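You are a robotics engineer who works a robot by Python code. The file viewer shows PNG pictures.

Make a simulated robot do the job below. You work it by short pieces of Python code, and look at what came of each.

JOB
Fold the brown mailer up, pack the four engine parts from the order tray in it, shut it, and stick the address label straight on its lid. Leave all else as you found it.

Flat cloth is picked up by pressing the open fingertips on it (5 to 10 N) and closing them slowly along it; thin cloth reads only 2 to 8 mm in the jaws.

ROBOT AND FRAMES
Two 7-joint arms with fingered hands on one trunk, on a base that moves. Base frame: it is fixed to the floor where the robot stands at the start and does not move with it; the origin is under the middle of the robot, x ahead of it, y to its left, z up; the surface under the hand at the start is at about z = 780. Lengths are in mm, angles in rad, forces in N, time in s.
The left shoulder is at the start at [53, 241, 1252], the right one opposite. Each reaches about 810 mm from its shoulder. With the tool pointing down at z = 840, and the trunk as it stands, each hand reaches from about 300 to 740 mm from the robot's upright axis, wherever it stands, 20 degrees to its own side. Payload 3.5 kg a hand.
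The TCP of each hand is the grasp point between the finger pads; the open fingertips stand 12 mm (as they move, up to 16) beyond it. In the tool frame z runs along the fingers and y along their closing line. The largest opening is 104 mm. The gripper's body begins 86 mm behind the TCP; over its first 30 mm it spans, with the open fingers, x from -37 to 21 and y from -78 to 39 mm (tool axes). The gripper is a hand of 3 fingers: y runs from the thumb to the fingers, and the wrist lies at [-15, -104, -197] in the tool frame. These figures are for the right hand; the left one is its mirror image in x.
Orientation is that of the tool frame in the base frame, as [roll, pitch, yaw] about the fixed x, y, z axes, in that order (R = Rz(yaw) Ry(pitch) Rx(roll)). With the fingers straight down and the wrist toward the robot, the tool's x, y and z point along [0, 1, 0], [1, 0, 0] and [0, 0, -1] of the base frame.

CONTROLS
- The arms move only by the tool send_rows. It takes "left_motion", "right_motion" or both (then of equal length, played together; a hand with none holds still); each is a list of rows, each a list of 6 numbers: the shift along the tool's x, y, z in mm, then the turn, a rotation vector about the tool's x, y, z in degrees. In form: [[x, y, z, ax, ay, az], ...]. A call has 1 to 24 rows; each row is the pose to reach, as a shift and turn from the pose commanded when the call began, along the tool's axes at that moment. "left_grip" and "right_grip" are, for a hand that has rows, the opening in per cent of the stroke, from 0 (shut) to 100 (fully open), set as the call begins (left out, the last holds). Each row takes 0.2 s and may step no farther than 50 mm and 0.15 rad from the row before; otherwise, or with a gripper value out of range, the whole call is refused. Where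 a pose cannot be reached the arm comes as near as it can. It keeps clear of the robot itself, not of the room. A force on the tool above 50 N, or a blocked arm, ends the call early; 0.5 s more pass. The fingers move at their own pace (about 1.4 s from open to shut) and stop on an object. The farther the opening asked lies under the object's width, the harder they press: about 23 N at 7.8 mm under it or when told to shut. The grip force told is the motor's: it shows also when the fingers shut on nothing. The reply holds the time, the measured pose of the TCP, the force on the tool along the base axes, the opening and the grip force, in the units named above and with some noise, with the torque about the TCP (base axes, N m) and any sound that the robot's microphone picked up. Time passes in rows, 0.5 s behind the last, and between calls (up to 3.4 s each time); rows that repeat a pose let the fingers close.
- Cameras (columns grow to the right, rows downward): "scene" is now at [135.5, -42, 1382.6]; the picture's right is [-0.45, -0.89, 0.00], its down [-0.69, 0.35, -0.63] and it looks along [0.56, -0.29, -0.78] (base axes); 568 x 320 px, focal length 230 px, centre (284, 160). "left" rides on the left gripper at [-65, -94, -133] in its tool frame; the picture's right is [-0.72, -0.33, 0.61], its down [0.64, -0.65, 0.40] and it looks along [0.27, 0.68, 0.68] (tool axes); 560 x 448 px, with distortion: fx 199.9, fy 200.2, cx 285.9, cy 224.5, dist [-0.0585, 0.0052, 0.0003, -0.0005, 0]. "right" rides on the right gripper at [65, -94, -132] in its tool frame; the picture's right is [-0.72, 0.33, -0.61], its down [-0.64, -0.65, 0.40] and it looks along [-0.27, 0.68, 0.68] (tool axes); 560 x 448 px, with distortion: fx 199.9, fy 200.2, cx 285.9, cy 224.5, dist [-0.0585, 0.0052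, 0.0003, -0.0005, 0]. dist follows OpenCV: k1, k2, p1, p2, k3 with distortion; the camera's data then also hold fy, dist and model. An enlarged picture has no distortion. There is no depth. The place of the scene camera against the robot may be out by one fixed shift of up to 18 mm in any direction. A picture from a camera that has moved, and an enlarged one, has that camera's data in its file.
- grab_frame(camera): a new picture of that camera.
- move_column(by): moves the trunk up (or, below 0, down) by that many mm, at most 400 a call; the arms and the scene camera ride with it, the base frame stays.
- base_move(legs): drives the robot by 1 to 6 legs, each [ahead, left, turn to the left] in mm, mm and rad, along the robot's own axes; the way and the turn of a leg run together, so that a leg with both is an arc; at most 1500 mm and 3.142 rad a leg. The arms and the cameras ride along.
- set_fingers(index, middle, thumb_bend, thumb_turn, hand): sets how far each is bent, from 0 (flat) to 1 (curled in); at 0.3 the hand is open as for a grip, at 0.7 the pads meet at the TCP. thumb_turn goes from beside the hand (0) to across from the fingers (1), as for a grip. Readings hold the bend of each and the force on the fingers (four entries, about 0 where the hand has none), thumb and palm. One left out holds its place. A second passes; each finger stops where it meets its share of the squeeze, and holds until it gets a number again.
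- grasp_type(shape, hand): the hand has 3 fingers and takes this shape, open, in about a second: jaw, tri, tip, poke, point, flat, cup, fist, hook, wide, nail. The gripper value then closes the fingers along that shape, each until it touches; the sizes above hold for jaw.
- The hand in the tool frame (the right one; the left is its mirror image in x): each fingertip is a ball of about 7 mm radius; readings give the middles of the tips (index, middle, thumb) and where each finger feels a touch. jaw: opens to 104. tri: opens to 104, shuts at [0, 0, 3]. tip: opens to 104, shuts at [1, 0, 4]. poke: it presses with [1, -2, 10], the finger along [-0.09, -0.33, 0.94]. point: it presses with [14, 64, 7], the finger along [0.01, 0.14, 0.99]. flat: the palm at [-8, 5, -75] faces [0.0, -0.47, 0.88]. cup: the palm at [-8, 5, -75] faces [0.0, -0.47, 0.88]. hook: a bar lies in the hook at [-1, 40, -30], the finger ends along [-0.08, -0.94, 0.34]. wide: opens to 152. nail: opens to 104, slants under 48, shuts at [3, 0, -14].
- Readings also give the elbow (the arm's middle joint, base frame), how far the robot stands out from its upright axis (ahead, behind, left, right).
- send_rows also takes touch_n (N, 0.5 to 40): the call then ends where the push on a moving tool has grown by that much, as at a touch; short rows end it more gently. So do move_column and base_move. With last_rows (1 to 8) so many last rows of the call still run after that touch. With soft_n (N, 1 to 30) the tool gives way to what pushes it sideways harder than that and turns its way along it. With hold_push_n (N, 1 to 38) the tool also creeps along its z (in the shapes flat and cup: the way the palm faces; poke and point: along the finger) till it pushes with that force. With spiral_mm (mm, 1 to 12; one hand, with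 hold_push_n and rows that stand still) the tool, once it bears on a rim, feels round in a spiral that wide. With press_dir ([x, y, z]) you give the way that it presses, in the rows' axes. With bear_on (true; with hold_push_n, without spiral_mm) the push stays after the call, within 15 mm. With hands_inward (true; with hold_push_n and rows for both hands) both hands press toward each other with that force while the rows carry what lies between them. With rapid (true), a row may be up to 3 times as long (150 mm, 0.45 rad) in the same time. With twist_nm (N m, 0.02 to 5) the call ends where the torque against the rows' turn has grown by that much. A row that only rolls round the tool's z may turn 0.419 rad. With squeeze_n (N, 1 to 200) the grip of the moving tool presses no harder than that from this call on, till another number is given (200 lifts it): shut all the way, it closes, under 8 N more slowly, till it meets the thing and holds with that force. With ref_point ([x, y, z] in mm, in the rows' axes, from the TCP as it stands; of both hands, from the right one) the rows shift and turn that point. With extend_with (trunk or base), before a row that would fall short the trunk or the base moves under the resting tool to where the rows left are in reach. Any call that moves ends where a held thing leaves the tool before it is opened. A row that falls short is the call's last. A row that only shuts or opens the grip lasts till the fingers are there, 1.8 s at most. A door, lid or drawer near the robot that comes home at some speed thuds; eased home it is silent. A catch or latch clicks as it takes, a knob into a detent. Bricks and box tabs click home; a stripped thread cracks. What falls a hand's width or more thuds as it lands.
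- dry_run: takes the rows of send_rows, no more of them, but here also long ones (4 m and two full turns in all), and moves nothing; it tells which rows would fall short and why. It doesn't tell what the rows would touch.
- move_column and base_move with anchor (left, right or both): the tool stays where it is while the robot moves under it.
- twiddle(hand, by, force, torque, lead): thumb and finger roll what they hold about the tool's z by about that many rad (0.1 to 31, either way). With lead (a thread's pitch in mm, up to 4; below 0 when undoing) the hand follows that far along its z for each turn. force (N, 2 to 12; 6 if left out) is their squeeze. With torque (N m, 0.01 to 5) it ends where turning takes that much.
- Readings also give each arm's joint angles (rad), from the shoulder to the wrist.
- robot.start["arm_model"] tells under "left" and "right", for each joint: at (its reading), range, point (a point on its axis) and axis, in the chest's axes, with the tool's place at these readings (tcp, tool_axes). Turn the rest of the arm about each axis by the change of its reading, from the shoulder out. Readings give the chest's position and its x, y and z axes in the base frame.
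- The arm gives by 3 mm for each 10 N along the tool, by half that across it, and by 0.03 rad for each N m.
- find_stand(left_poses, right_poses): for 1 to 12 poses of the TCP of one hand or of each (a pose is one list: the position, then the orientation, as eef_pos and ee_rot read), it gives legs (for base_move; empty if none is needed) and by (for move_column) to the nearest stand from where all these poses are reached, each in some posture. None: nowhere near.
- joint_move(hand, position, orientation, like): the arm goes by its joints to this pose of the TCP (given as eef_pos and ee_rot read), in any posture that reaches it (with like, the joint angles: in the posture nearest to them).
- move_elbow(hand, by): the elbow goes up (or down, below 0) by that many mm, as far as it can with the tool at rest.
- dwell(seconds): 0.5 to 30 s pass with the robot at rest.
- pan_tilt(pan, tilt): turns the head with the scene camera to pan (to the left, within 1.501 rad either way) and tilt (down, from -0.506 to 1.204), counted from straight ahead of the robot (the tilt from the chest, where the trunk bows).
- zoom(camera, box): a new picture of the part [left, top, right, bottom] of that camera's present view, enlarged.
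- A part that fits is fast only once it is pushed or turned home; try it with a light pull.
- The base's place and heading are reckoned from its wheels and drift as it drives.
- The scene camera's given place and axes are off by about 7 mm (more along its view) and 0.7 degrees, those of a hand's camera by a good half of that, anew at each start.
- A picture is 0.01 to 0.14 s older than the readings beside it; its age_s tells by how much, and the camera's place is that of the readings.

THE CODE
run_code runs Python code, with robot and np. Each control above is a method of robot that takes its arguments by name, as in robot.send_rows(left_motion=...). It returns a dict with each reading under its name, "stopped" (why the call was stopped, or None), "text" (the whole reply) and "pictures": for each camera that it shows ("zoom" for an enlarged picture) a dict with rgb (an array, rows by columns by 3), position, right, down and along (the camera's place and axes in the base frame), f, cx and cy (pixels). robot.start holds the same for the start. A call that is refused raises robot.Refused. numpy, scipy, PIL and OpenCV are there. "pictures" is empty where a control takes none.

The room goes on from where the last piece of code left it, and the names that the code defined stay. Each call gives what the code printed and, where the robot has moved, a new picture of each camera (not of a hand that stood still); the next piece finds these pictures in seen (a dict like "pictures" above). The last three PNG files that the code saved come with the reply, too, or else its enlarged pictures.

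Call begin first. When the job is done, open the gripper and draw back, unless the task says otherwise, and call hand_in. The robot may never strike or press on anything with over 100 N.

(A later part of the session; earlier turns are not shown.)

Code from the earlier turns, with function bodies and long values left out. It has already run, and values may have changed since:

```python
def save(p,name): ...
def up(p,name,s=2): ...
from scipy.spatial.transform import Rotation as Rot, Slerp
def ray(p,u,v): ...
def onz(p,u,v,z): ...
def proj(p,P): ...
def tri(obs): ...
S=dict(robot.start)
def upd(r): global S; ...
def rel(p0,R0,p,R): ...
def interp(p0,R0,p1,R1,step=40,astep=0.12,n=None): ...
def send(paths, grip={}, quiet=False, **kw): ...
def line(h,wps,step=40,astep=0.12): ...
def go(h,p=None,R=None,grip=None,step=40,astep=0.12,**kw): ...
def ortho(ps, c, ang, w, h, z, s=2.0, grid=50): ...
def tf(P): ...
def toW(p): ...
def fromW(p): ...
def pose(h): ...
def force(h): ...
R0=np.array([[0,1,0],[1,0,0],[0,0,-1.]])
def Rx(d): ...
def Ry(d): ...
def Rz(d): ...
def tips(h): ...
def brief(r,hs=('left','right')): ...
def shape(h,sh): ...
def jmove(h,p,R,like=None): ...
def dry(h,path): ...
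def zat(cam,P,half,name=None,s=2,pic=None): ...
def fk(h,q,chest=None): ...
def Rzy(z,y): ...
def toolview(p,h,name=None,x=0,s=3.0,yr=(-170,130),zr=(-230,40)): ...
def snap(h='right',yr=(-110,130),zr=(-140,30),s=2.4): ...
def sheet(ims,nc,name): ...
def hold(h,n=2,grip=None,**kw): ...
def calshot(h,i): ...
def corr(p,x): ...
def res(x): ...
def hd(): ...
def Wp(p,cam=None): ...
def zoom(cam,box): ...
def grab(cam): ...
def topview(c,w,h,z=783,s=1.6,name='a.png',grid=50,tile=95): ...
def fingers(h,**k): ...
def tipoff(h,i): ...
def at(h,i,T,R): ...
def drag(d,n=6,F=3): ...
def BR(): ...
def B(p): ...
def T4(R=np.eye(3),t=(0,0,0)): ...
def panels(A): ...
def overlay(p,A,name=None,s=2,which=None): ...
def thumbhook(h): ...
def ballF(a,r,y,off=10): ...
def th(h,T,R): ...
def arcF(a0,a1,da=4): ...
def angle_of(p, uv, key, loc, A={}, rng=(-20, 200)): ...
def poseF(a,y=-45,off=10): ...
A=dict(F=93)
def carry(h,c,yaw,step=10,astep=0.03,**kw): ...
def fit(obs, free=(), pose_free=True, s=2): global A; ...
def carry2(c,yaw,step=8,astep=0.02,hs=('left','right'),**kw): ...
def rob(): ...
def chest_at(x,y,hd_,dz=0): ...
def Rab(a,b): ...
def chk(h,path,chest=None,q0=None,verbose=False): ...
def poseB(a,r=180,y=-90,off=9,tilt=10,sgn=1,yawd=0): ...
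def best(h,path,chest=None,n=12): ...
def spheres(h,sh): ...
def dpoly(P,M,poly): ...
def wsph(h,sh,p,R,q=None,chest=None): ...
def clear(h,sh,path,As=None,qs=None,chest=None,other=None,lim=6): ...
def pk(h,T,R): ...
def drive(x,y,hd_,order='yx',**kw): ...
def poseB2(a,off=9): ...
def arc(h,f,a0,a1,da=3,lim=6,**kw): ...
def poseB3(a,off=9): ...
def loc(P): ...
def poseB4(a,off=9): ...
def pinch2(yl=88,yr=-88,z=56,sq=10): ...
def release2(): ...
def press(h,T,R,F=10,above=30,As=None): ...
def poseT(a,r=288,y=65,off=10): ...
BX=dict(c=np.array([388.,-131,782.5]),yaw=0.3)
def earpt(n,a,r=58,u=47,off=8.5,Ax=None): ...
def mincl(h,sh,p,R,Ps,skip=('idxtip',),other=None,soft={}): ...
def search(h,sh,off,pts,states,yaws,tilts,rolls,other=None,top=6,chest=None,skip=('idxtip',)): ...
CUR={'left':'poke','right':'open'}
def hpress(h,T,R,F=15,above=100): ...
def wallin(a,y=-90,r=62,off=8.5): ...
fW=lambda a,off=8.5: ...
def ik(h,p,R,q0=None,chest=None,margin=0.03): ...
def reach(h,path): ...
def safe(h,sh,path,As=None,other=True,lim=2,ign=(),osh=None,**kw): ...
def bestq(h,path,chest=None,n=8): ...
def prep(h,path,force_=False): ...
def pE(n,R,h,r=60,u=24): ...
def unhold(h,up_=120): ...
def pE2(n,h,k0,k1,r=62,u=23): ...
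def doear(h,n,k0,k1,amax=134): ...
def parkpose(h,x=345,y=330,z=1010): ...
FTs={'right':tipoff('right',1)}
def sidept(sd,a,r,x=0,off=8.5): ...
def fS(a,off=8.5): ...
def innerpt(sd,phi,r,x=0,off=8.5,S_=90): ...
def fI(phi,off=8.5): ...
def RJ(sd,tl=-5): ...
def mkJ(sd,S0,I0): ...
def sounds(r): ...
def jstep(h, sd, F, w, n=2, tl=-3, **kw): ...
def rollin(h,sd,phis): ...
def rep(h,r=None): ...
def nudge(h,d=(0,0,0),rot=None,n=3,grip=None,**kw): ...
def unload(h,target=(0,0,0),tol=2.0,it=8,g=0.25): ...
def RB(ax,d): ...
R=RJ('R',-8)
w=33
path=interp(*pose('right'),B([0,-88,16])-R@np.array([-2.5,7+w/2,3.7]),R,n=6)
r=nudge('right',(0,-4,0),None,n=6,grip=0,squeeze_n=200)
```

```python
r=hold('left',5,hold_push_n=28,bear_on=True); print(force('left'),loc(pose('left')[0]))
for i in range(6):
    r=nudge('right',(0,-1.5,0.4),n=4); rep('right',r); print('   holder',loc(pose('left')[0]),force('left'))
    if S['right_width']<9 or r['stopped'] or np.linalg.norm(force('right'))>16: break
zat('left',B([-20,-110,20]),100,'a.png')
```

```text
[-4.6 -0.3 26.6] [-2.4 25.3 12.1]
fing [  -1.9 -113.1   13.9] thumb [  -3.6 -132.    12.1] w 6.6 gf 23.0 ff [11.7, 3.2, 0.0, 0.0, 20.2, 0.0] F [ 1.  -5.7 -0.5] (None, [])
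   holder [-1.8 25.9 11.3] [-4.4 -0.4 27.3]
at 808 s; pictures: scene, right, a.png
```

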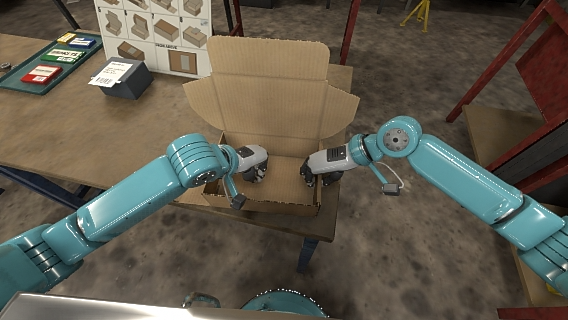

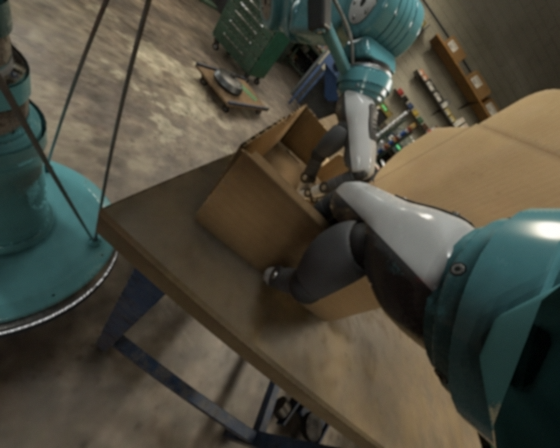

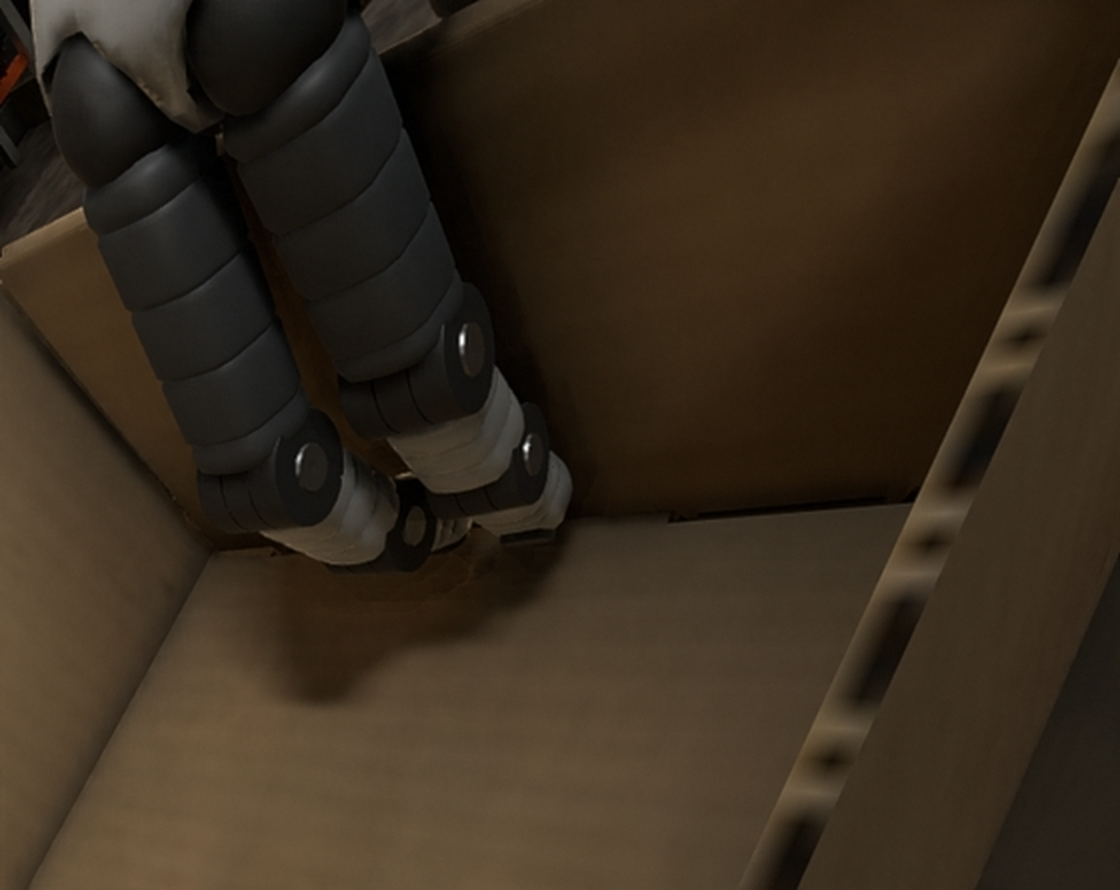

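```python
def upd(r):
    for k,v in r.items():
        if k not in('pictures',): S[k]=v
    ex=[l for l in sounds(r) if 'stopped' not in l and 'out of reach' not in l]
    if ex: print('   [robot says]',r['time'],ex)
    return r
r=hold('left',4,hold_push_n=14,bear_on=True)
r=nudge('right',(0,-1,0),None,n=4,grip=30); rep('right',r)
p,R=pose('right'); send({'right':line('right',[(p+[0,0,90],R),(p+BR()@[-30,-130,130],R)],step=20)},quiet=True)
A.update(SR=90,IR=180,F=87,B=87,FR=90,BR=90)
zat('left',B([0,-118,10]),90,'a.png'); zs=zoom('scene',[200,110,380,211]); overlay(zs,A,'b.png'); zat('right',B([0,-125,40]),100,'c.png')
```

```text
[robot says] 811.1 ['heard: click, click, click, click']
fing [ -0.4 -95.5  16.1] thumb [  -3.7 -140.7   10.2] w 30.8 gf 0.0 ff [0.1, 0.0, 0.0, 0.1, 0.0, 0.0] F [ 0.8 -0.4  0. ] (None, ['heard: click, click, click, click'])
at 814 s; pictures: scene, right, a.png, b.png, c.png
```

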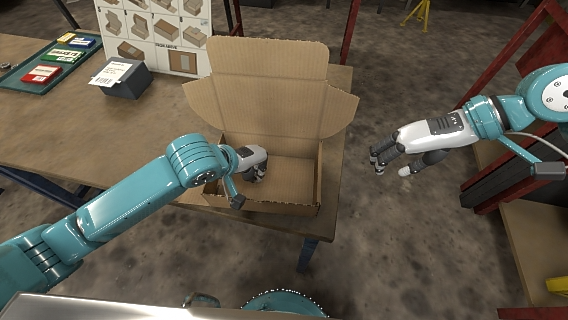

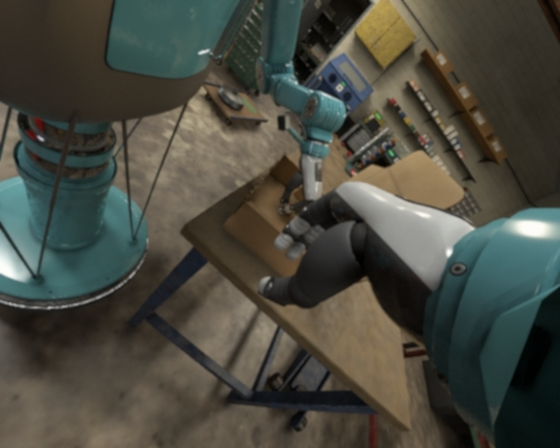

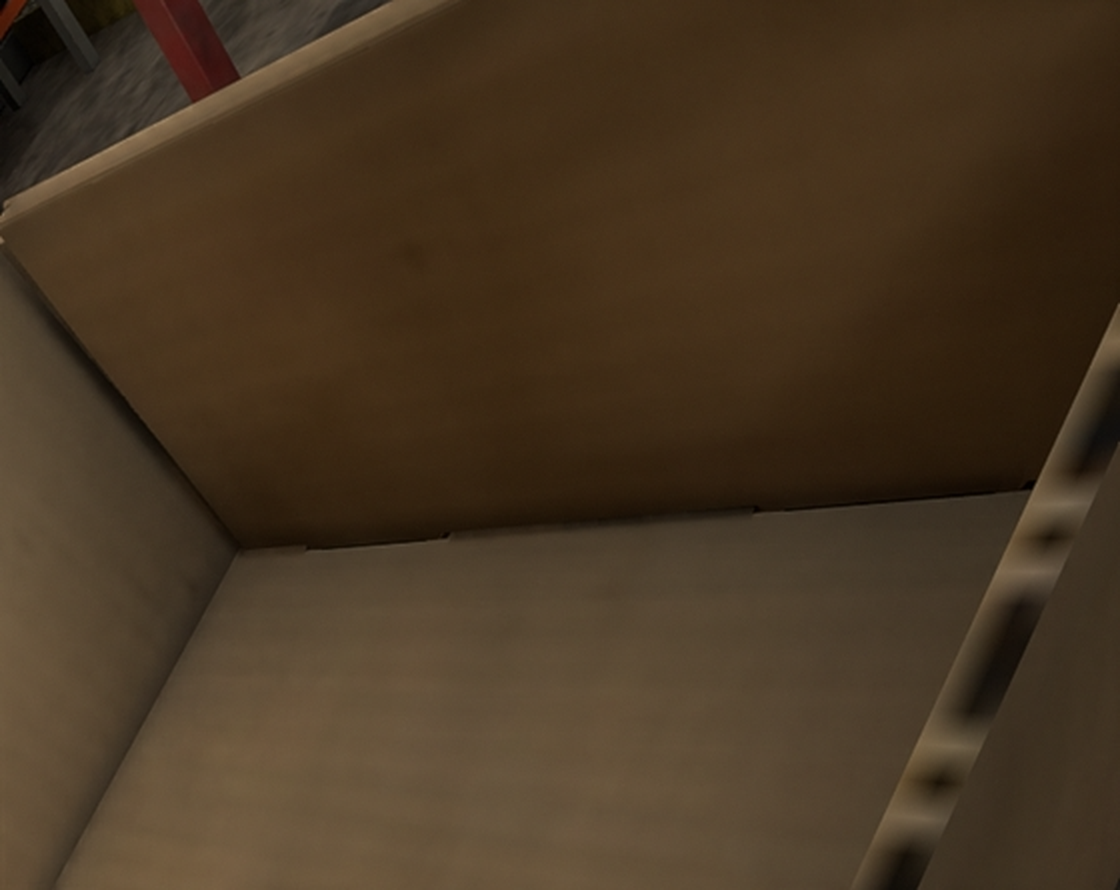

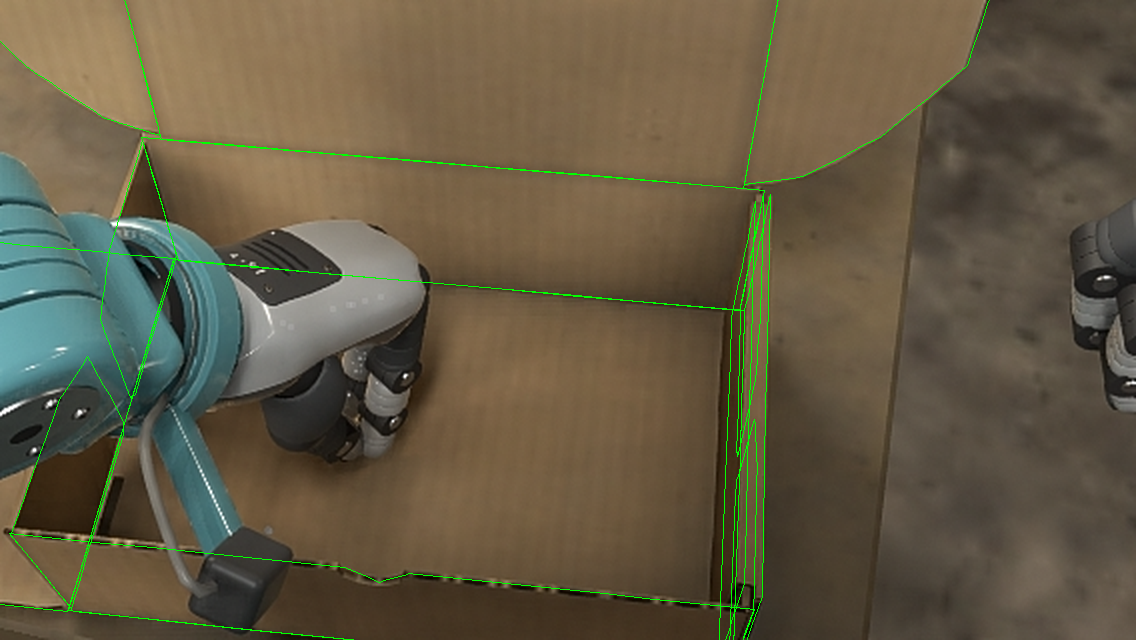

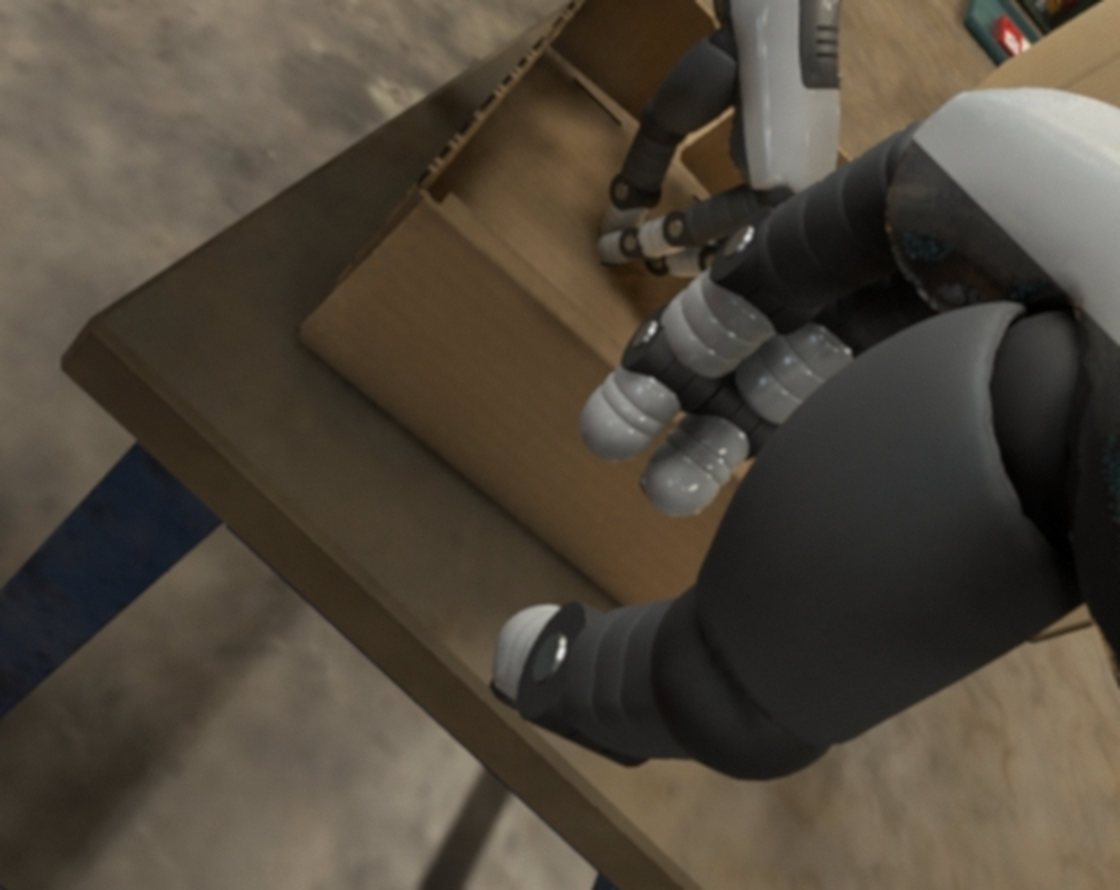

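```python
unhold('left',135)
safe('left','shut',line('left',[parkpose('left',z=980)],step=35))
safe('right',30,line('right',[parkpose('right',z=980)],step=35)); CUR['right']=30
r=upd(robot.move_column(by=80))
drive(-110,-90,0,order='xy')
upd(robot.pan_tilt(pan=0,tilt=0.9))
zs=zoom('scene',[150,70,430,228]); overlay(zs,A,'a.png')
```

```text
drive None [-108.1  -93.1   -0.1] [403.0, 240.0, 585.0, 607.0]
at 826 s; pictures: scene, right, left, a.png
```

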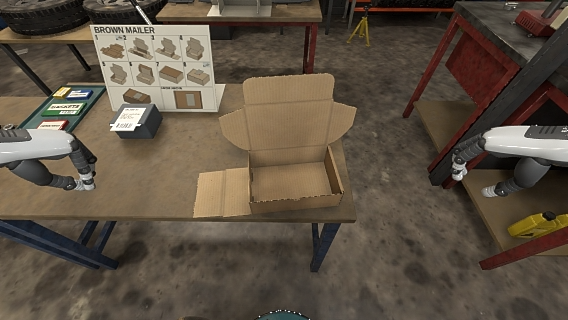

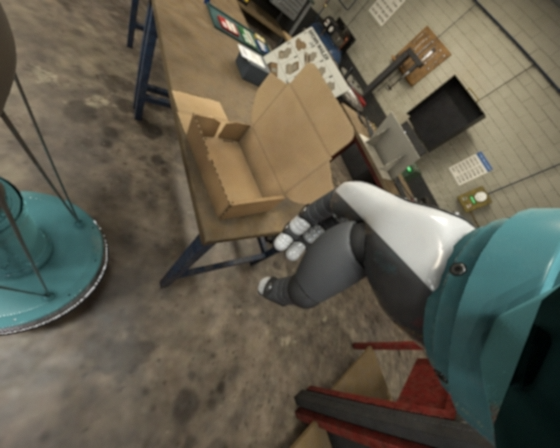

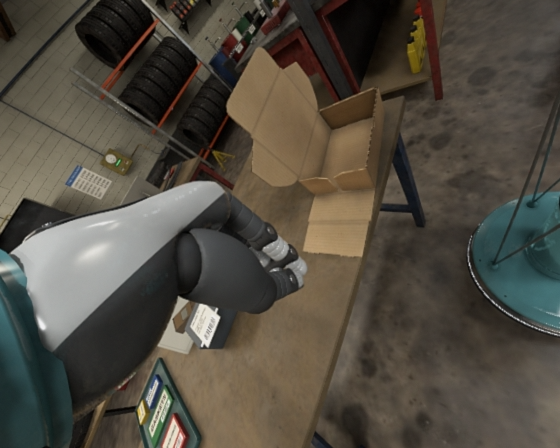

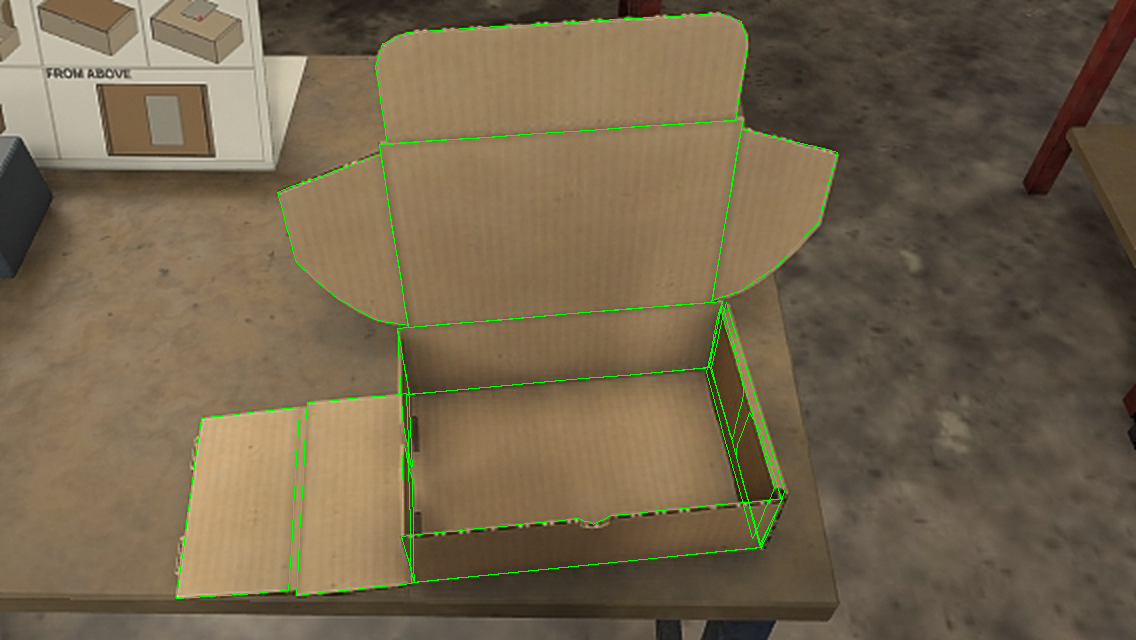

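```python
A['F']=86
shape('left','jaw'); shape('right','jaw'); CUR.update(left=45,right=45)
def carrypath(h,c,yaw,P):
    c0,y0=BX['c'].copy(),BX['yaw']; c=np.array([c[0],c[1],c0[2]]); l=BR().T@(P[0]-c0); Rl=BR().T@P[1]
    return [(c0+(c-c0)*t+Rz(y0+(yaw-y0)*t)@l,Rz(y0+(yaw-y0)*t)@Rl) for t in(0,.5,1)]
for h,y in(('left',88),('right',-88)):
    P=(B([-86,y,56]),BR()@R0); s=np.sign(y)
    pre=(B([-110,s*200,190]),BR()@Rz(-s*15)@R0)
    prep(h,[pre,(P[0]+[0,0,70],P[1])]+carrypath(h,[398,-95],28,P))
pinch2()
hold('left',3)
carry2([398,-95],28)
release2()
safe('left',35,line('left',[parkpose('left',x=300,z=1000)],step=35)); safe('right',35,line('right',[parkpose('right',x=380,z=1000)],step=35))
zs=zoom('scene',[150,80,430,238]); overlay(zs,A,'a.png')
```

```text
posture 0.1 0.04 [1.16, 0.93, -1.43, 2.47, 0.55, -1.5, 1.36] -> [0.6, 0.17, -1.24, 1.82, -0.11, -1.9, 1.63]
t=833.3 stop=None
  left: p=[271.3  64.  971.2] z=[0.0, -0.0, -1.0] y=[0.99, -0.15, 0.0] F=[ 0.3  0.2 -0.5] w=96.6 gf=0.0 ff=[0.0, 0.1, 0.1, 0.1, 0.0, 0.1] 
posture 0.0 0.24 [0.87, 1.2, -1.01, 2.28, 0.84, -1.08, 0.72] -> [0.8, 0.67, -1.2, 1.81, 0.51, -0.97, 0.67]
t=837.0 stop=None
  right: p=[ 314.3 -335.3  971.3] z=[-0.0, -0.0, -1.0] y=[0.93, 0.36, -0.0] F=[-0.2  0.8  0. ] w=103.8 gf=0.0 ff=[0.0, 0.0, 0.1, 0.0, 0.1, 0.0] 
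left 0.0 0.13 {}
right 0.0 0.25 {}
t=844.7 stop=None
  left: p=[306.4 -46.2 838.2] z=[-0.0, 0.0, -1.0] y=[0.99, 0.11, -0.0] F=[-0.6 -0.1  1. ] w=0.0 gf=9.5 ff=[0.9, 1.4, 0.1, 0.0, 2.4, 0.0]
  right: p=[ 326.4 -222.   838.9] z=[-0.0, -0.0, -1.0] y=[0.99, 0.11, -0.0] F=[0.4 0.8 0.9] w=0.1 gf=10.7 ff=[2.6, 0.6, 0.0, 0.0, 3.3, 0.0] 
t=849.7 stop=None
  left: p=[279.6 -58.2 838.7] z=[0.0, 0.0, -1.0] y=[0.88, 0.47, 0.0] F=[-0.5  1.1  0.5] w=0.0 gf=9.9 ff=[4.9, 5.9, 0.0, 0.1, 11.0, 0.1]
  right: p=[ 364.6 -213.1  838.9] z=[0.0, -0.01, -1.0] y=[0.88, 0.47, -0.0] F=[ 0.6 -1.   0.1] w=0.1 gf=9.7 ff=[7.2, 2.8, 0.0, 0.0, 10.2, 0.1] 
DRY left hand would fall short: row 5, 6, 7, 8, 9, 10 (row 5: joint 4 at its end (1 is at the shoulder); short by 25.0 mm and 0.087 rad; another posture of the arm reaches the last pose; with extend_with the robot looks for a place from which the rows are in reach)
left fingertips at the last pose, as now bent (base frame): [[336.0, -79.0, 996.0], [350.0, -70.0, 996.0], [312.0, -32.0, 997.0]]
UNSAFE left 36.2 0.03 {} 10
Traceback (most recent call last):
  File "code92", line 15, in <module>
    safe('left',35,line('left',[parkpose('left',x=300,z=1000)],step=35)); safe('right',35,line('right',[parkpose('right',x=380,z=1000)],step=35))
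    ~~~~^^^^^^^^^^^^^^^^^^^^^^^^^^^^^^^^^^^^^^^^^^^^^^^^^^^^^^^^^^^^^^^^
  File "code65", line 20, in safe
    if c or ((w>3 or m<0.1) and not reach(h,path)): print('UNSAFE',h,w,m,c,len(path)); raise Exception('unsafe path')
                                                                                       ^^^^^^^^^^^^^^^^^^^^^^^^^^^^^^
Exception: unsafe path
at 853 s; pictures: scene, right, left
```

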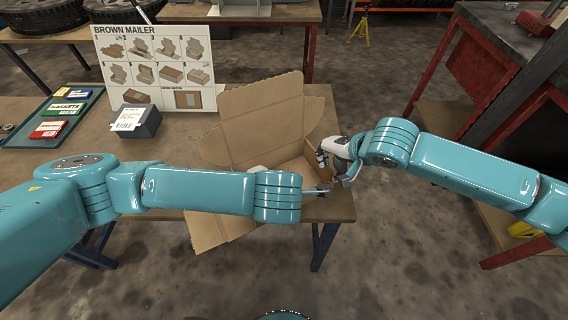

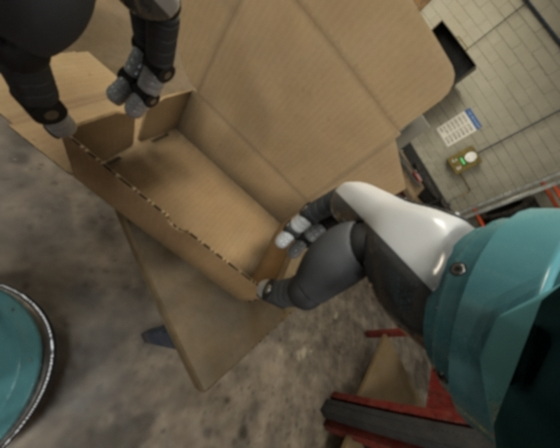

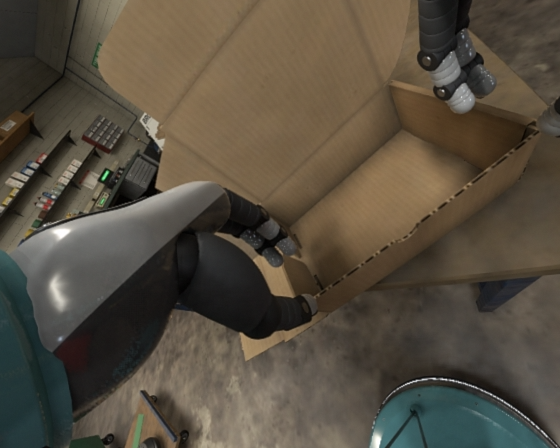

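```python
CUR.update(left=35,right=35)
safe('right',35,line('right',[(pose('right')[0]+[-10,-120,60],None)],step=35))
p,R=pose('left')
safe('left',35,line('left',[(p+[-5,10,20],Rz(-45)@R0),([240,150,960],Rz(-55)@R0),([220,280,960],Rz(-55)@R0)],step=35))
drive(-110,-20,0)
r=upd(robot.move_column(by=-80))
zs=zoom('scene',[170,80,470,249]); overlay(zs,A,'a.png'); print(pose('left')[0],pose('right')[0])
```

```text
drive None [-108.7  -18.4   -0.5] [528.0, 240.0, 604.0, 573.0]
[215.8 351.8 880.9] [ 352.3 -263.   889.7]
at 863 s; pictures: scene, right, left, a.png
```

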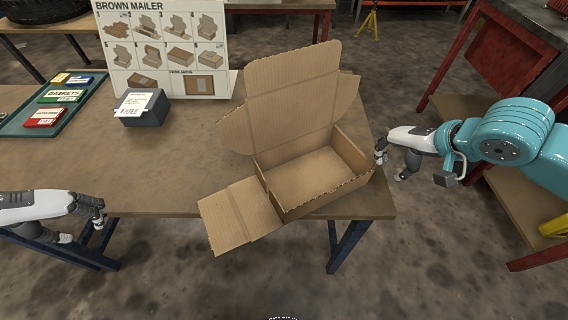

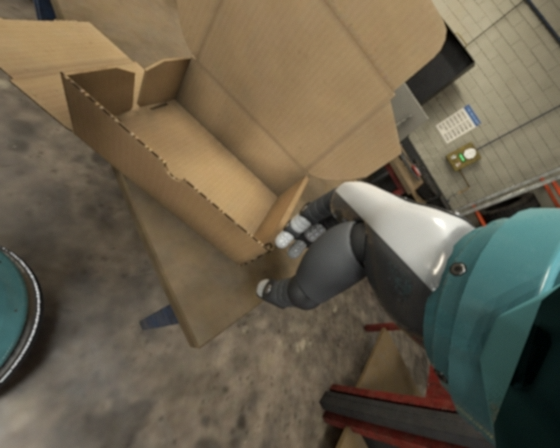

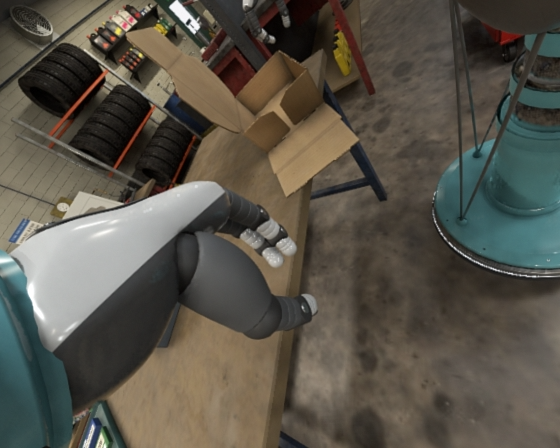

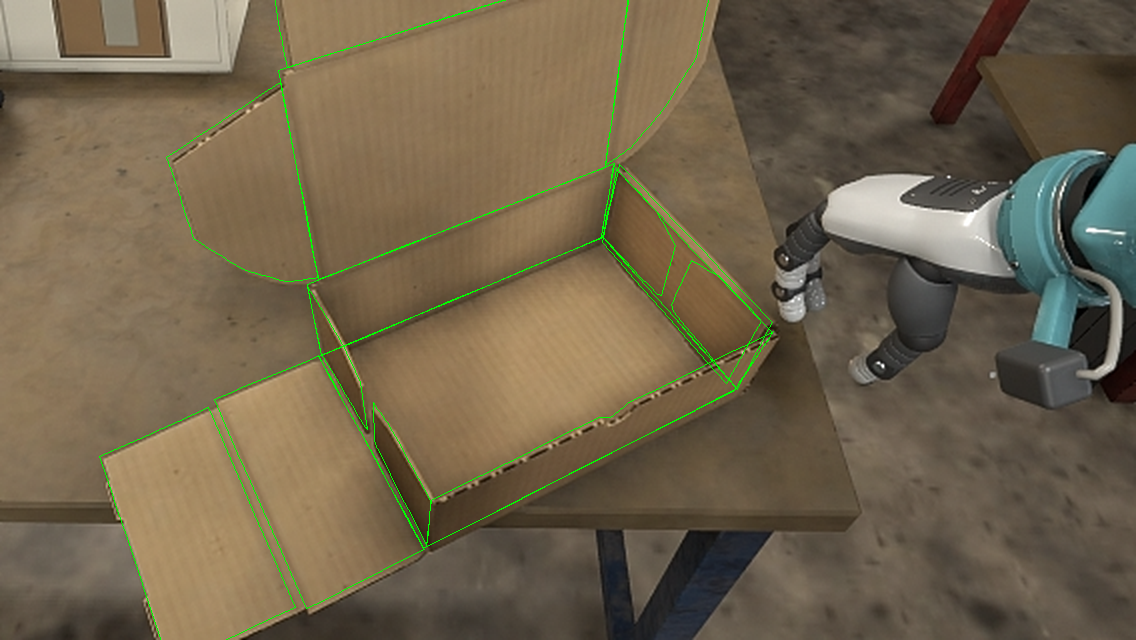

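```python
fit([(zs,'IL',(76,76.6),(103,459)),(zs,'SL',(82.5,79.3),(217,401)),(zs,'SL',(-82.5,79.3),(309,612)),(zs,'base',(-82,123),(429,552)),(zs,'F',(-77,123),(434,502)),(zs,'F',(-77,-123),(777,336)),(zs,'B',(77.5,123),(313,286)),(zs,'Lid',(159,115),(283,71)),(zs,'DL',(129,68.5),(171,163))],['F','B','Lid'])
nudge('right',(0,0,40),n=4); hold('right',1,0,squeeze_n=10); CUR['right']='shut'
HR=BR()@Rz(22)@R0
hpress('right',B([-3,-28,0]),HR,16,above=135)
shape('left','flat'); CUR['left']='flat'; FTs['left']=tipoff('left',1); print(FTs)
def fS(a,off=8.5):
    el=np.radians(np.interp(a,[0,30,90],[8,4,-15])); yw=np.radians(np.interp(a,[0,90],[15,12]))
    ax=np.array([np.sin(yw)*np.cos(el),-np.cos(yw)*np.cos(el),np.sin(el)])
    R=BR()@Rab(ax,[0,0,1]); return sidept('L',a,np.interp(a,[0,40],[128,120]),x=np.interp(a,[15,60],[-20,8]),off=off)-R@FTs['left'],R
aa=list(range(0,91,15)); oth=wsph('right','shut',*pose('right'),S['right_joint angles'])
print(clear('left','flat',[fS(a) for a in aa],[{**A,'SL':a} for a in aa],other=oth,lim=12))
p,R=fS(0,24); pre=(p+BR()@[-45,110,130],R)
o=bestq('left',[pre,(p+BR()@[-35,65,0],R),(p,R)]+[fS(a) for a in(30,60,90)]); print([(x[0],x[1],np.round(x[2][0],2).tolist()) for x in o[:3]]); print(pre[0],pre[0]+R@FTs['left'])
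```

```text
fit [394.9 -97.6 782.5] 27.61 {'F': 87.0, 'B': 87.3, 'Lid': -2.4} res [-0.2 -0.6  0.3  0.6 -0.1  0.4  0.4 -0.7 -0.5  0.4  0.6 -0.6 -0.9  0.8  0.2  1.3  0.2 -1.6]
hold right [ -3.5 -25.7  11.3] [-1.9 -1.5 15.8] [0.0, 0.0, 0.1, 0.0, 20.2, 0.0]
{'right': array([-11.1,  98.8, -11.8]), 'left': array([ 11.4,  98.5, -12.2])}
{'idx/IL': (1.8, 0), 'idxtip/IL': (0.3, 0), 'mid/IL': (-3.4, 0), 'midtip/IL': (-4.6, 0)}
[(np.float64(0.0), np.float64(0.27), [-0.08, 1.34, -1.22, 1.88, 0.75, 1.14, -0.26]), (np.float64(0.0), np.float64(0.27), [-0.2, 1.33, -1.07, 1.88, 0.72, 1.12, -0.24]), (np.float64(0.0), np.float64(0.27), [-0.62, 0.08, 0.54, 1.88, 2.14, -1.36, -1.92])]
[129.9 219.6 800.2] [169.  193.9 888.5]
at 872 s; pictures: scene, right, left
```

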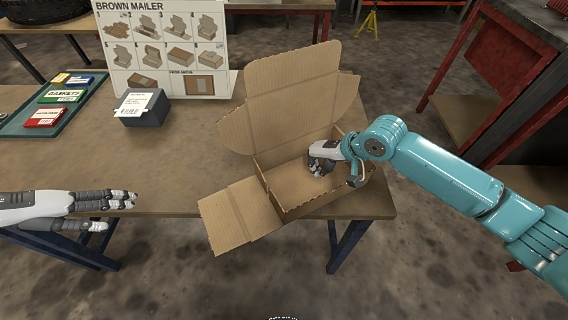

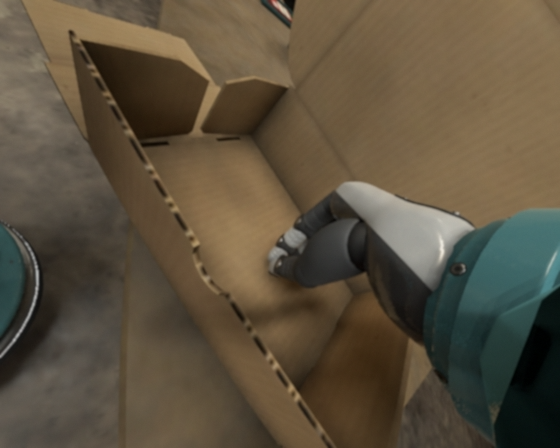

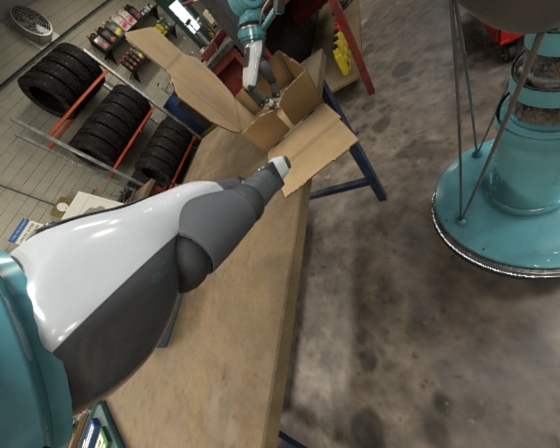

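```python
safe('left','flat',line('left',[(pose('left')[0]+[-30,30,90],None)],step=30))
pre=(p+BR()@[-45,130,240],R)
prep('left',[pre,(p+BR()@[-35,65,0],R),(p,R)]+[fS(a) for a in(30,60,90)])
safe('left','flat',line('left',[(p+BR()@[-35,70,100],R),(p+BR()@[-35,65,0],R),(p,R)],step=20))
ok=True
for a0,a1 in((0,15),(15,35),(35,60),(60,78)):
    ok=arc('left',fS,a0,a1,3,lim=4)
    if not ok: break
zs=zoom('scene',[190,110,400,228]); overlay(zs,{**A,'SL':a1},'a.png')
```

```text
posture 0.0 0.26 [0.0, 1.74, -1.37, 2.25, 0.84, 1.23, -0.34] -> [0.12, 0.87, -0.63, 2.25, 0.62, -0.39, 0.03]
t=877.4 stop=None
  left: p=[121.4 236.3 909.6] z=[0.56, -0.61, -0.56] y=[0.38, -0.41, 0.83] F=[ 0.3 -1.  -0.1] w=0.0 gf=0.0 ff=[0.1, 0.0, 0.0, 0.0, 0.1, 0.1] 
15 None F [ 0.4 -0.1 -2.6] [0.0, 1.1, 0.1, 0.0, 0.0, 0.0] err [-2.  -0.6 -0.8] other [-1.1 -0.3 15.2]  []
35 None F [ 0.2  0.7 -1.5] [0.0, 1.0, 0.0, 0.1, 0.0, 0.0] err [-0.2  2.6  1.2] other [-1.3 -2.2 14.6]  []
60 None F [ 0.2  0.5 -0.4] [0.0, 0.9, 0.0, 0.0, 0.0, 0.0] err [ 1.  -1.4  0. ] other [-1.3 -3.5 15.6]  []
78 None F [-0.3  0.   0. ] [0.0, 0.7, 0.0, 0.1, 0.0, 0.0] err [ 0.3  0.2 -1.2] other [-1.1 -1.1 15.3]  []
at 892 s; pictures: scene, left, a.png
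```

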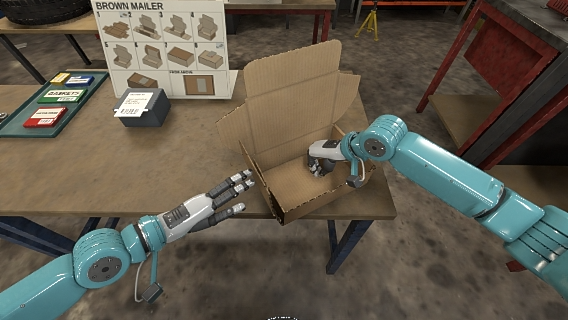

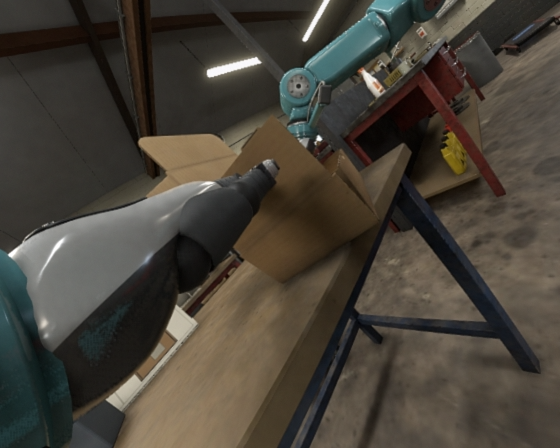

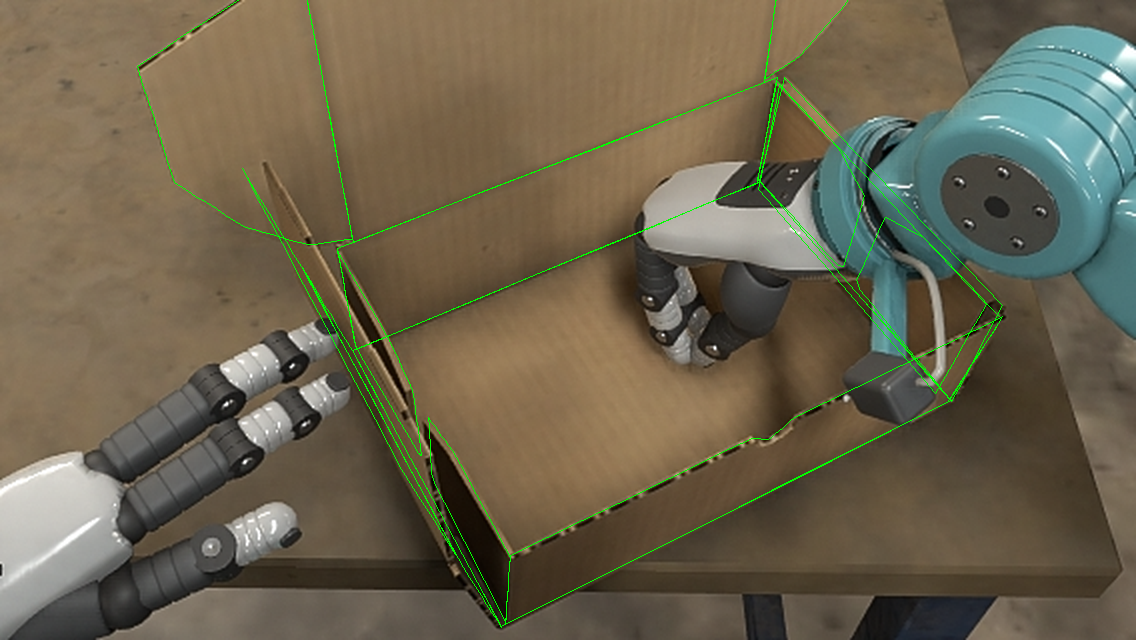

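```python
def fI(phi,off=8.5):
    el=np.radians(np.interp(phi,[0,100,125],[-15,-38,-55])); yw=np.radians(12)
    ax=np.array([np.sin(yw)*np.cos(el),-np.cos(yw)*np.cos(el),np.sin(el)])
    R=BR()@Rab(ax,[0,-1,1]) if phi>60 else BR()@Rab(ax,[0,-phi/60,1]); return innerpt('L',phi,np.interp(phi,[0,60],[38,50]),x=8,off=off)-R@FTs['left'],R
aa=list(range(0,121,15))
print(clear('left','flat',[fI(a) for a in aa],[{**A,'SL':90,'IL':a} for a in aa],other=oth,lim=8),chk('left',[fI(a) for a in aa])[:2])
ok=arc('left',fS,78,88,3,lim=5)
for a0,a1 in((5,30),(30,60),(60,90),(90,120)):
    if not ok: break
    ok=arc('left',fI,a0,a1,5,lim=6)
zs=zoom('scene',[190,110,400,228]); overlay(zs,{**A,'SL':90,'IL':a1-15},'a.png')
if ok:
    arc('left',fI,120,5,6); arc('left',fS,88,58,4)
    p,R=pose('left'); go('left',p+BR()@[-10,70,50],R,step=20,quiet=True)
    zs=zoom('scene',[190,110,400,228]); overlay(zs,{**A,'SL':70,'IL':65},'b.png')
```

```text
{'idxtip/IL': (5.1, 0), 'mid/IL': (5.6, 0), 'midtip/IL': (-1.6, 0), 'idx/IL': (6.4, 8)} (np.float64(0.0), np.float64(0.21))
88 None F [ 0.3  0.3 -0.1] [0.0, 0.7, 0.0, 0.0, 0.0, 0.0] err [0.2 0.4 0.6] other [-1.7 -0.9 15.7]  []
30 None F [-1.2  0.8 -0.2] [0.0, 1.3, 0.0, 0.0, 0.0, 0.1] err [-1.6 -0.1  1.7] other [-1.6 -2.1 14.3]  []
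60 None F [-1.4  0.5  0.6] [0.0, 1.9, 0.1, 0.0, 0.0, 0.1] err [ 0.8 -0.3 -0.5] other [-0.8 -2.2 16.2]  []
90 None F [ 1.7 -0.6  1.5] [0.3, 1.8, 0.0, 0.0, 0.0, 0.1] err [ 0.5 -0.4  0.7] other [-1.3 -1.8 16. ]  []
120 None F [ 1.3 -0.4  0.6] [0.1, 1.8, 0.0, 0.0, 0.0, 0.1] err [-1.9  0.9 -1.3] other [-1.8 -1.7 15. ]  []
5 None F [-0.9 -0.4  0.2] [0.0, 0.0, 0.1, 0.1, 0.1, 0.0] err [ 0.3 -1.5 -0.8] other [-0.2 -0.7 15.5]  []
58 None F [-1.   0.4 -0.3] [0.1, 0.0, 0.0, 0.0, 0.1, 0.1] err [0.8 1.9 1. ] other [-0.  -1.3 16. ]  []
at 911 s; pictures: scene, left, a.png, b.png
```

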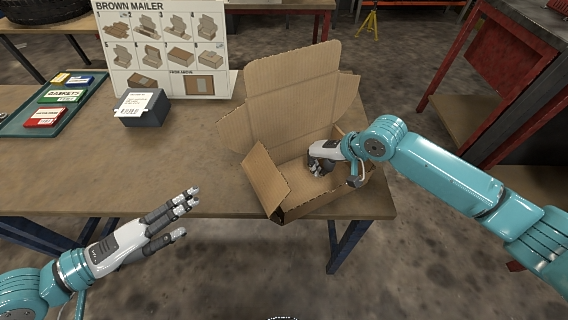

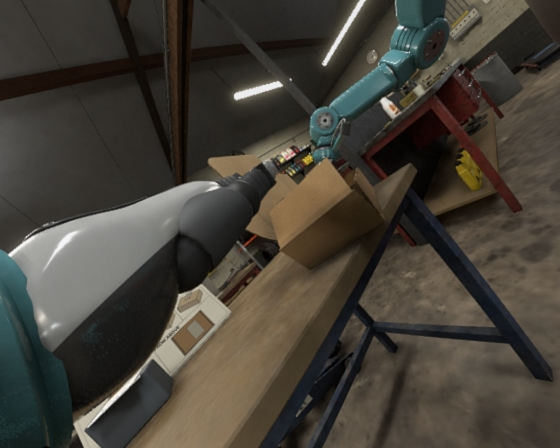

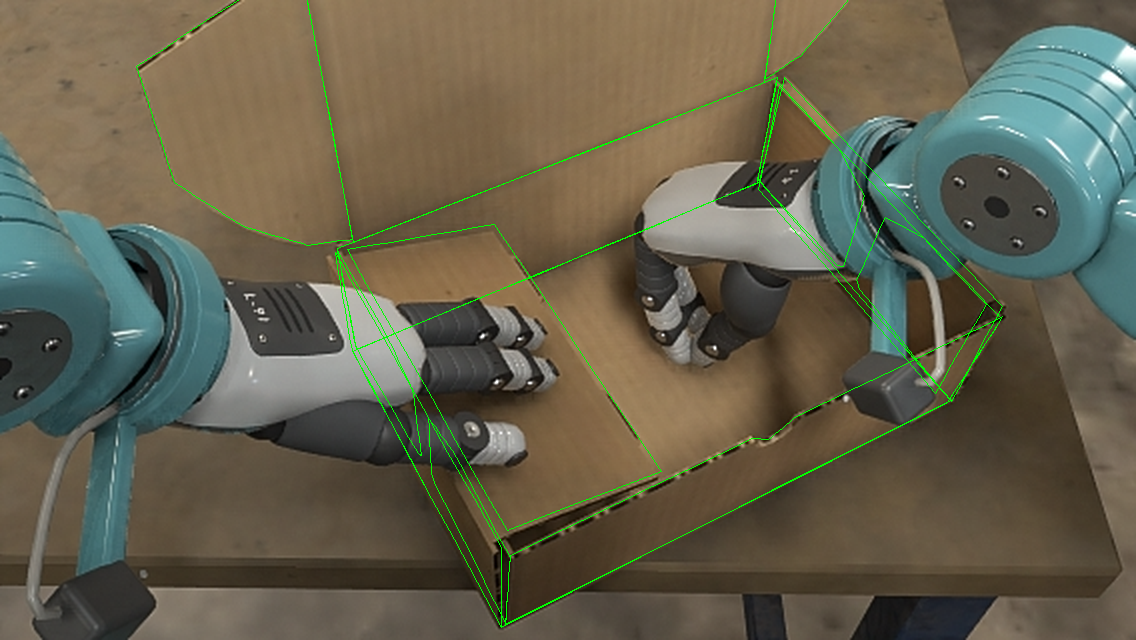

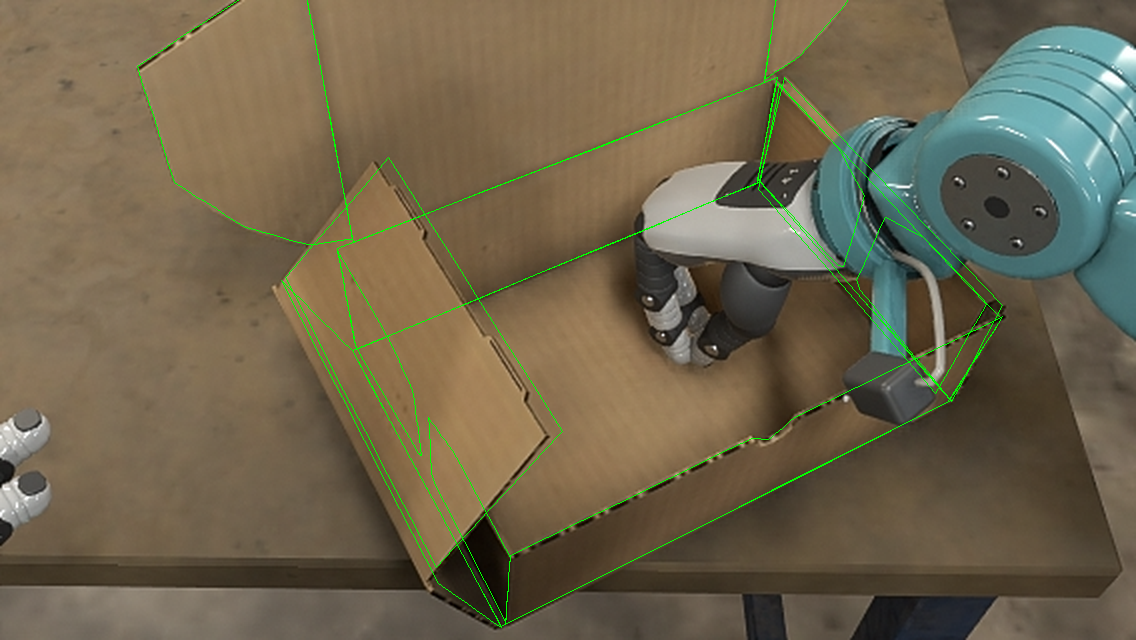

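```python
A.update(SL=69,IL=63)
import inspect
print(A,BX,CUR)
p=grab('scene'); overlay(p,A,'ov.png')
```

```text
{'F': 86.96711379144233, 'B': 87.3278581220908, 'Lid': -2.4131222298415653, 'T': 0, 'FR': 90, 'FL': 91, 'BL': 91, 'BR': 90, 'SR': 90, 'IR': 180, 'SL': 69, 'IL': 63} {'c': array([394.9, -97.6, 782.5]), 'yaw': 27.61378974626286} {'left': 'flat', 'right': 'shut'}
at 911 s; pictures: ov.png
```

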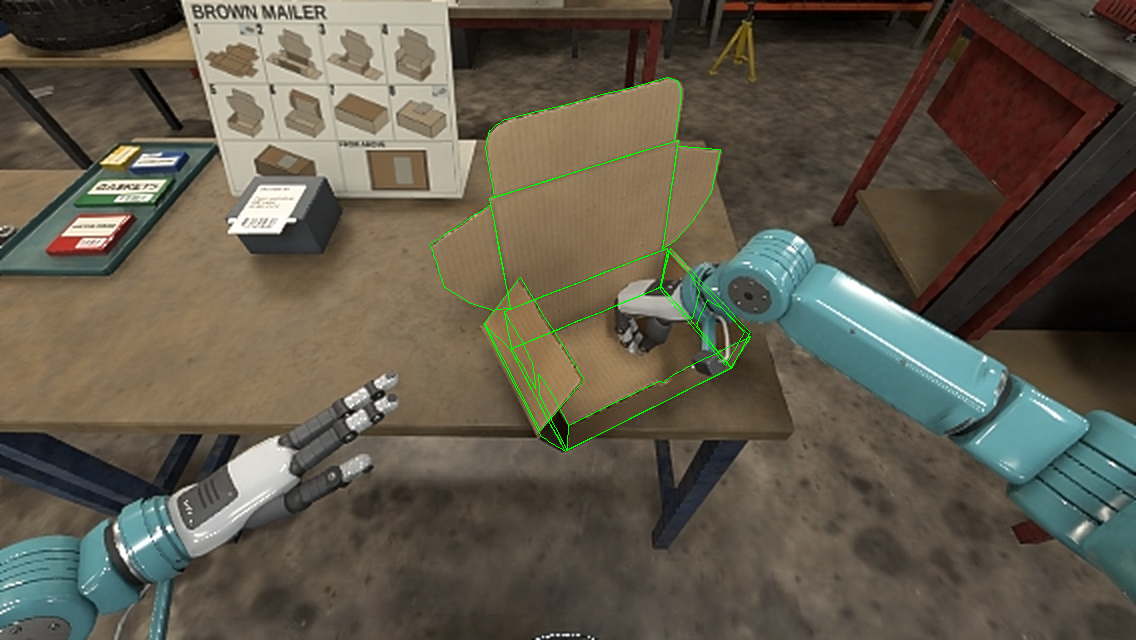

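```python
h='left'; sd='L'; s=1
shape(h,'jaw'); hold(h,1,100,squeeze_n=14); CUR[h]='open'
fJ,st=mkJ(sd,69,63); p,R=fJ(0,20)
path=[(p+BR()@[-20,s*110,60],R),(p,R),fJ(50),fJ(100),(B([0,s*122,28]),RJ(sd,0))]
for o in bestq(h,path)[:3]: print(o[0],o[1],np.round(o[2][0],2),np.round(o[2][-1],2))
print([np.round(x[0]) for x in path], pose(h)[0], S['left_joint angles'])
print(tipoff(h))
```

```text
[array([236., 158., 962.]), array([304.,  70., 902.]), array([333.,  15., 871.]), array([332.,  17., 844.]), array([338.,  11., 810.])] [218.7 177.1 853.1] [0.105, 1.473, -1.007, 2.243, 1.07, 0.517, -0.314]
Traceback (most recent call last):
  File "code98", line 7, in <module>
    print(tipoff(h))
          ~~~~~~^^^
TypeError: tipoff() missing 1 required positional argument: 'i'
at 912 s; pictures: scene, left
```

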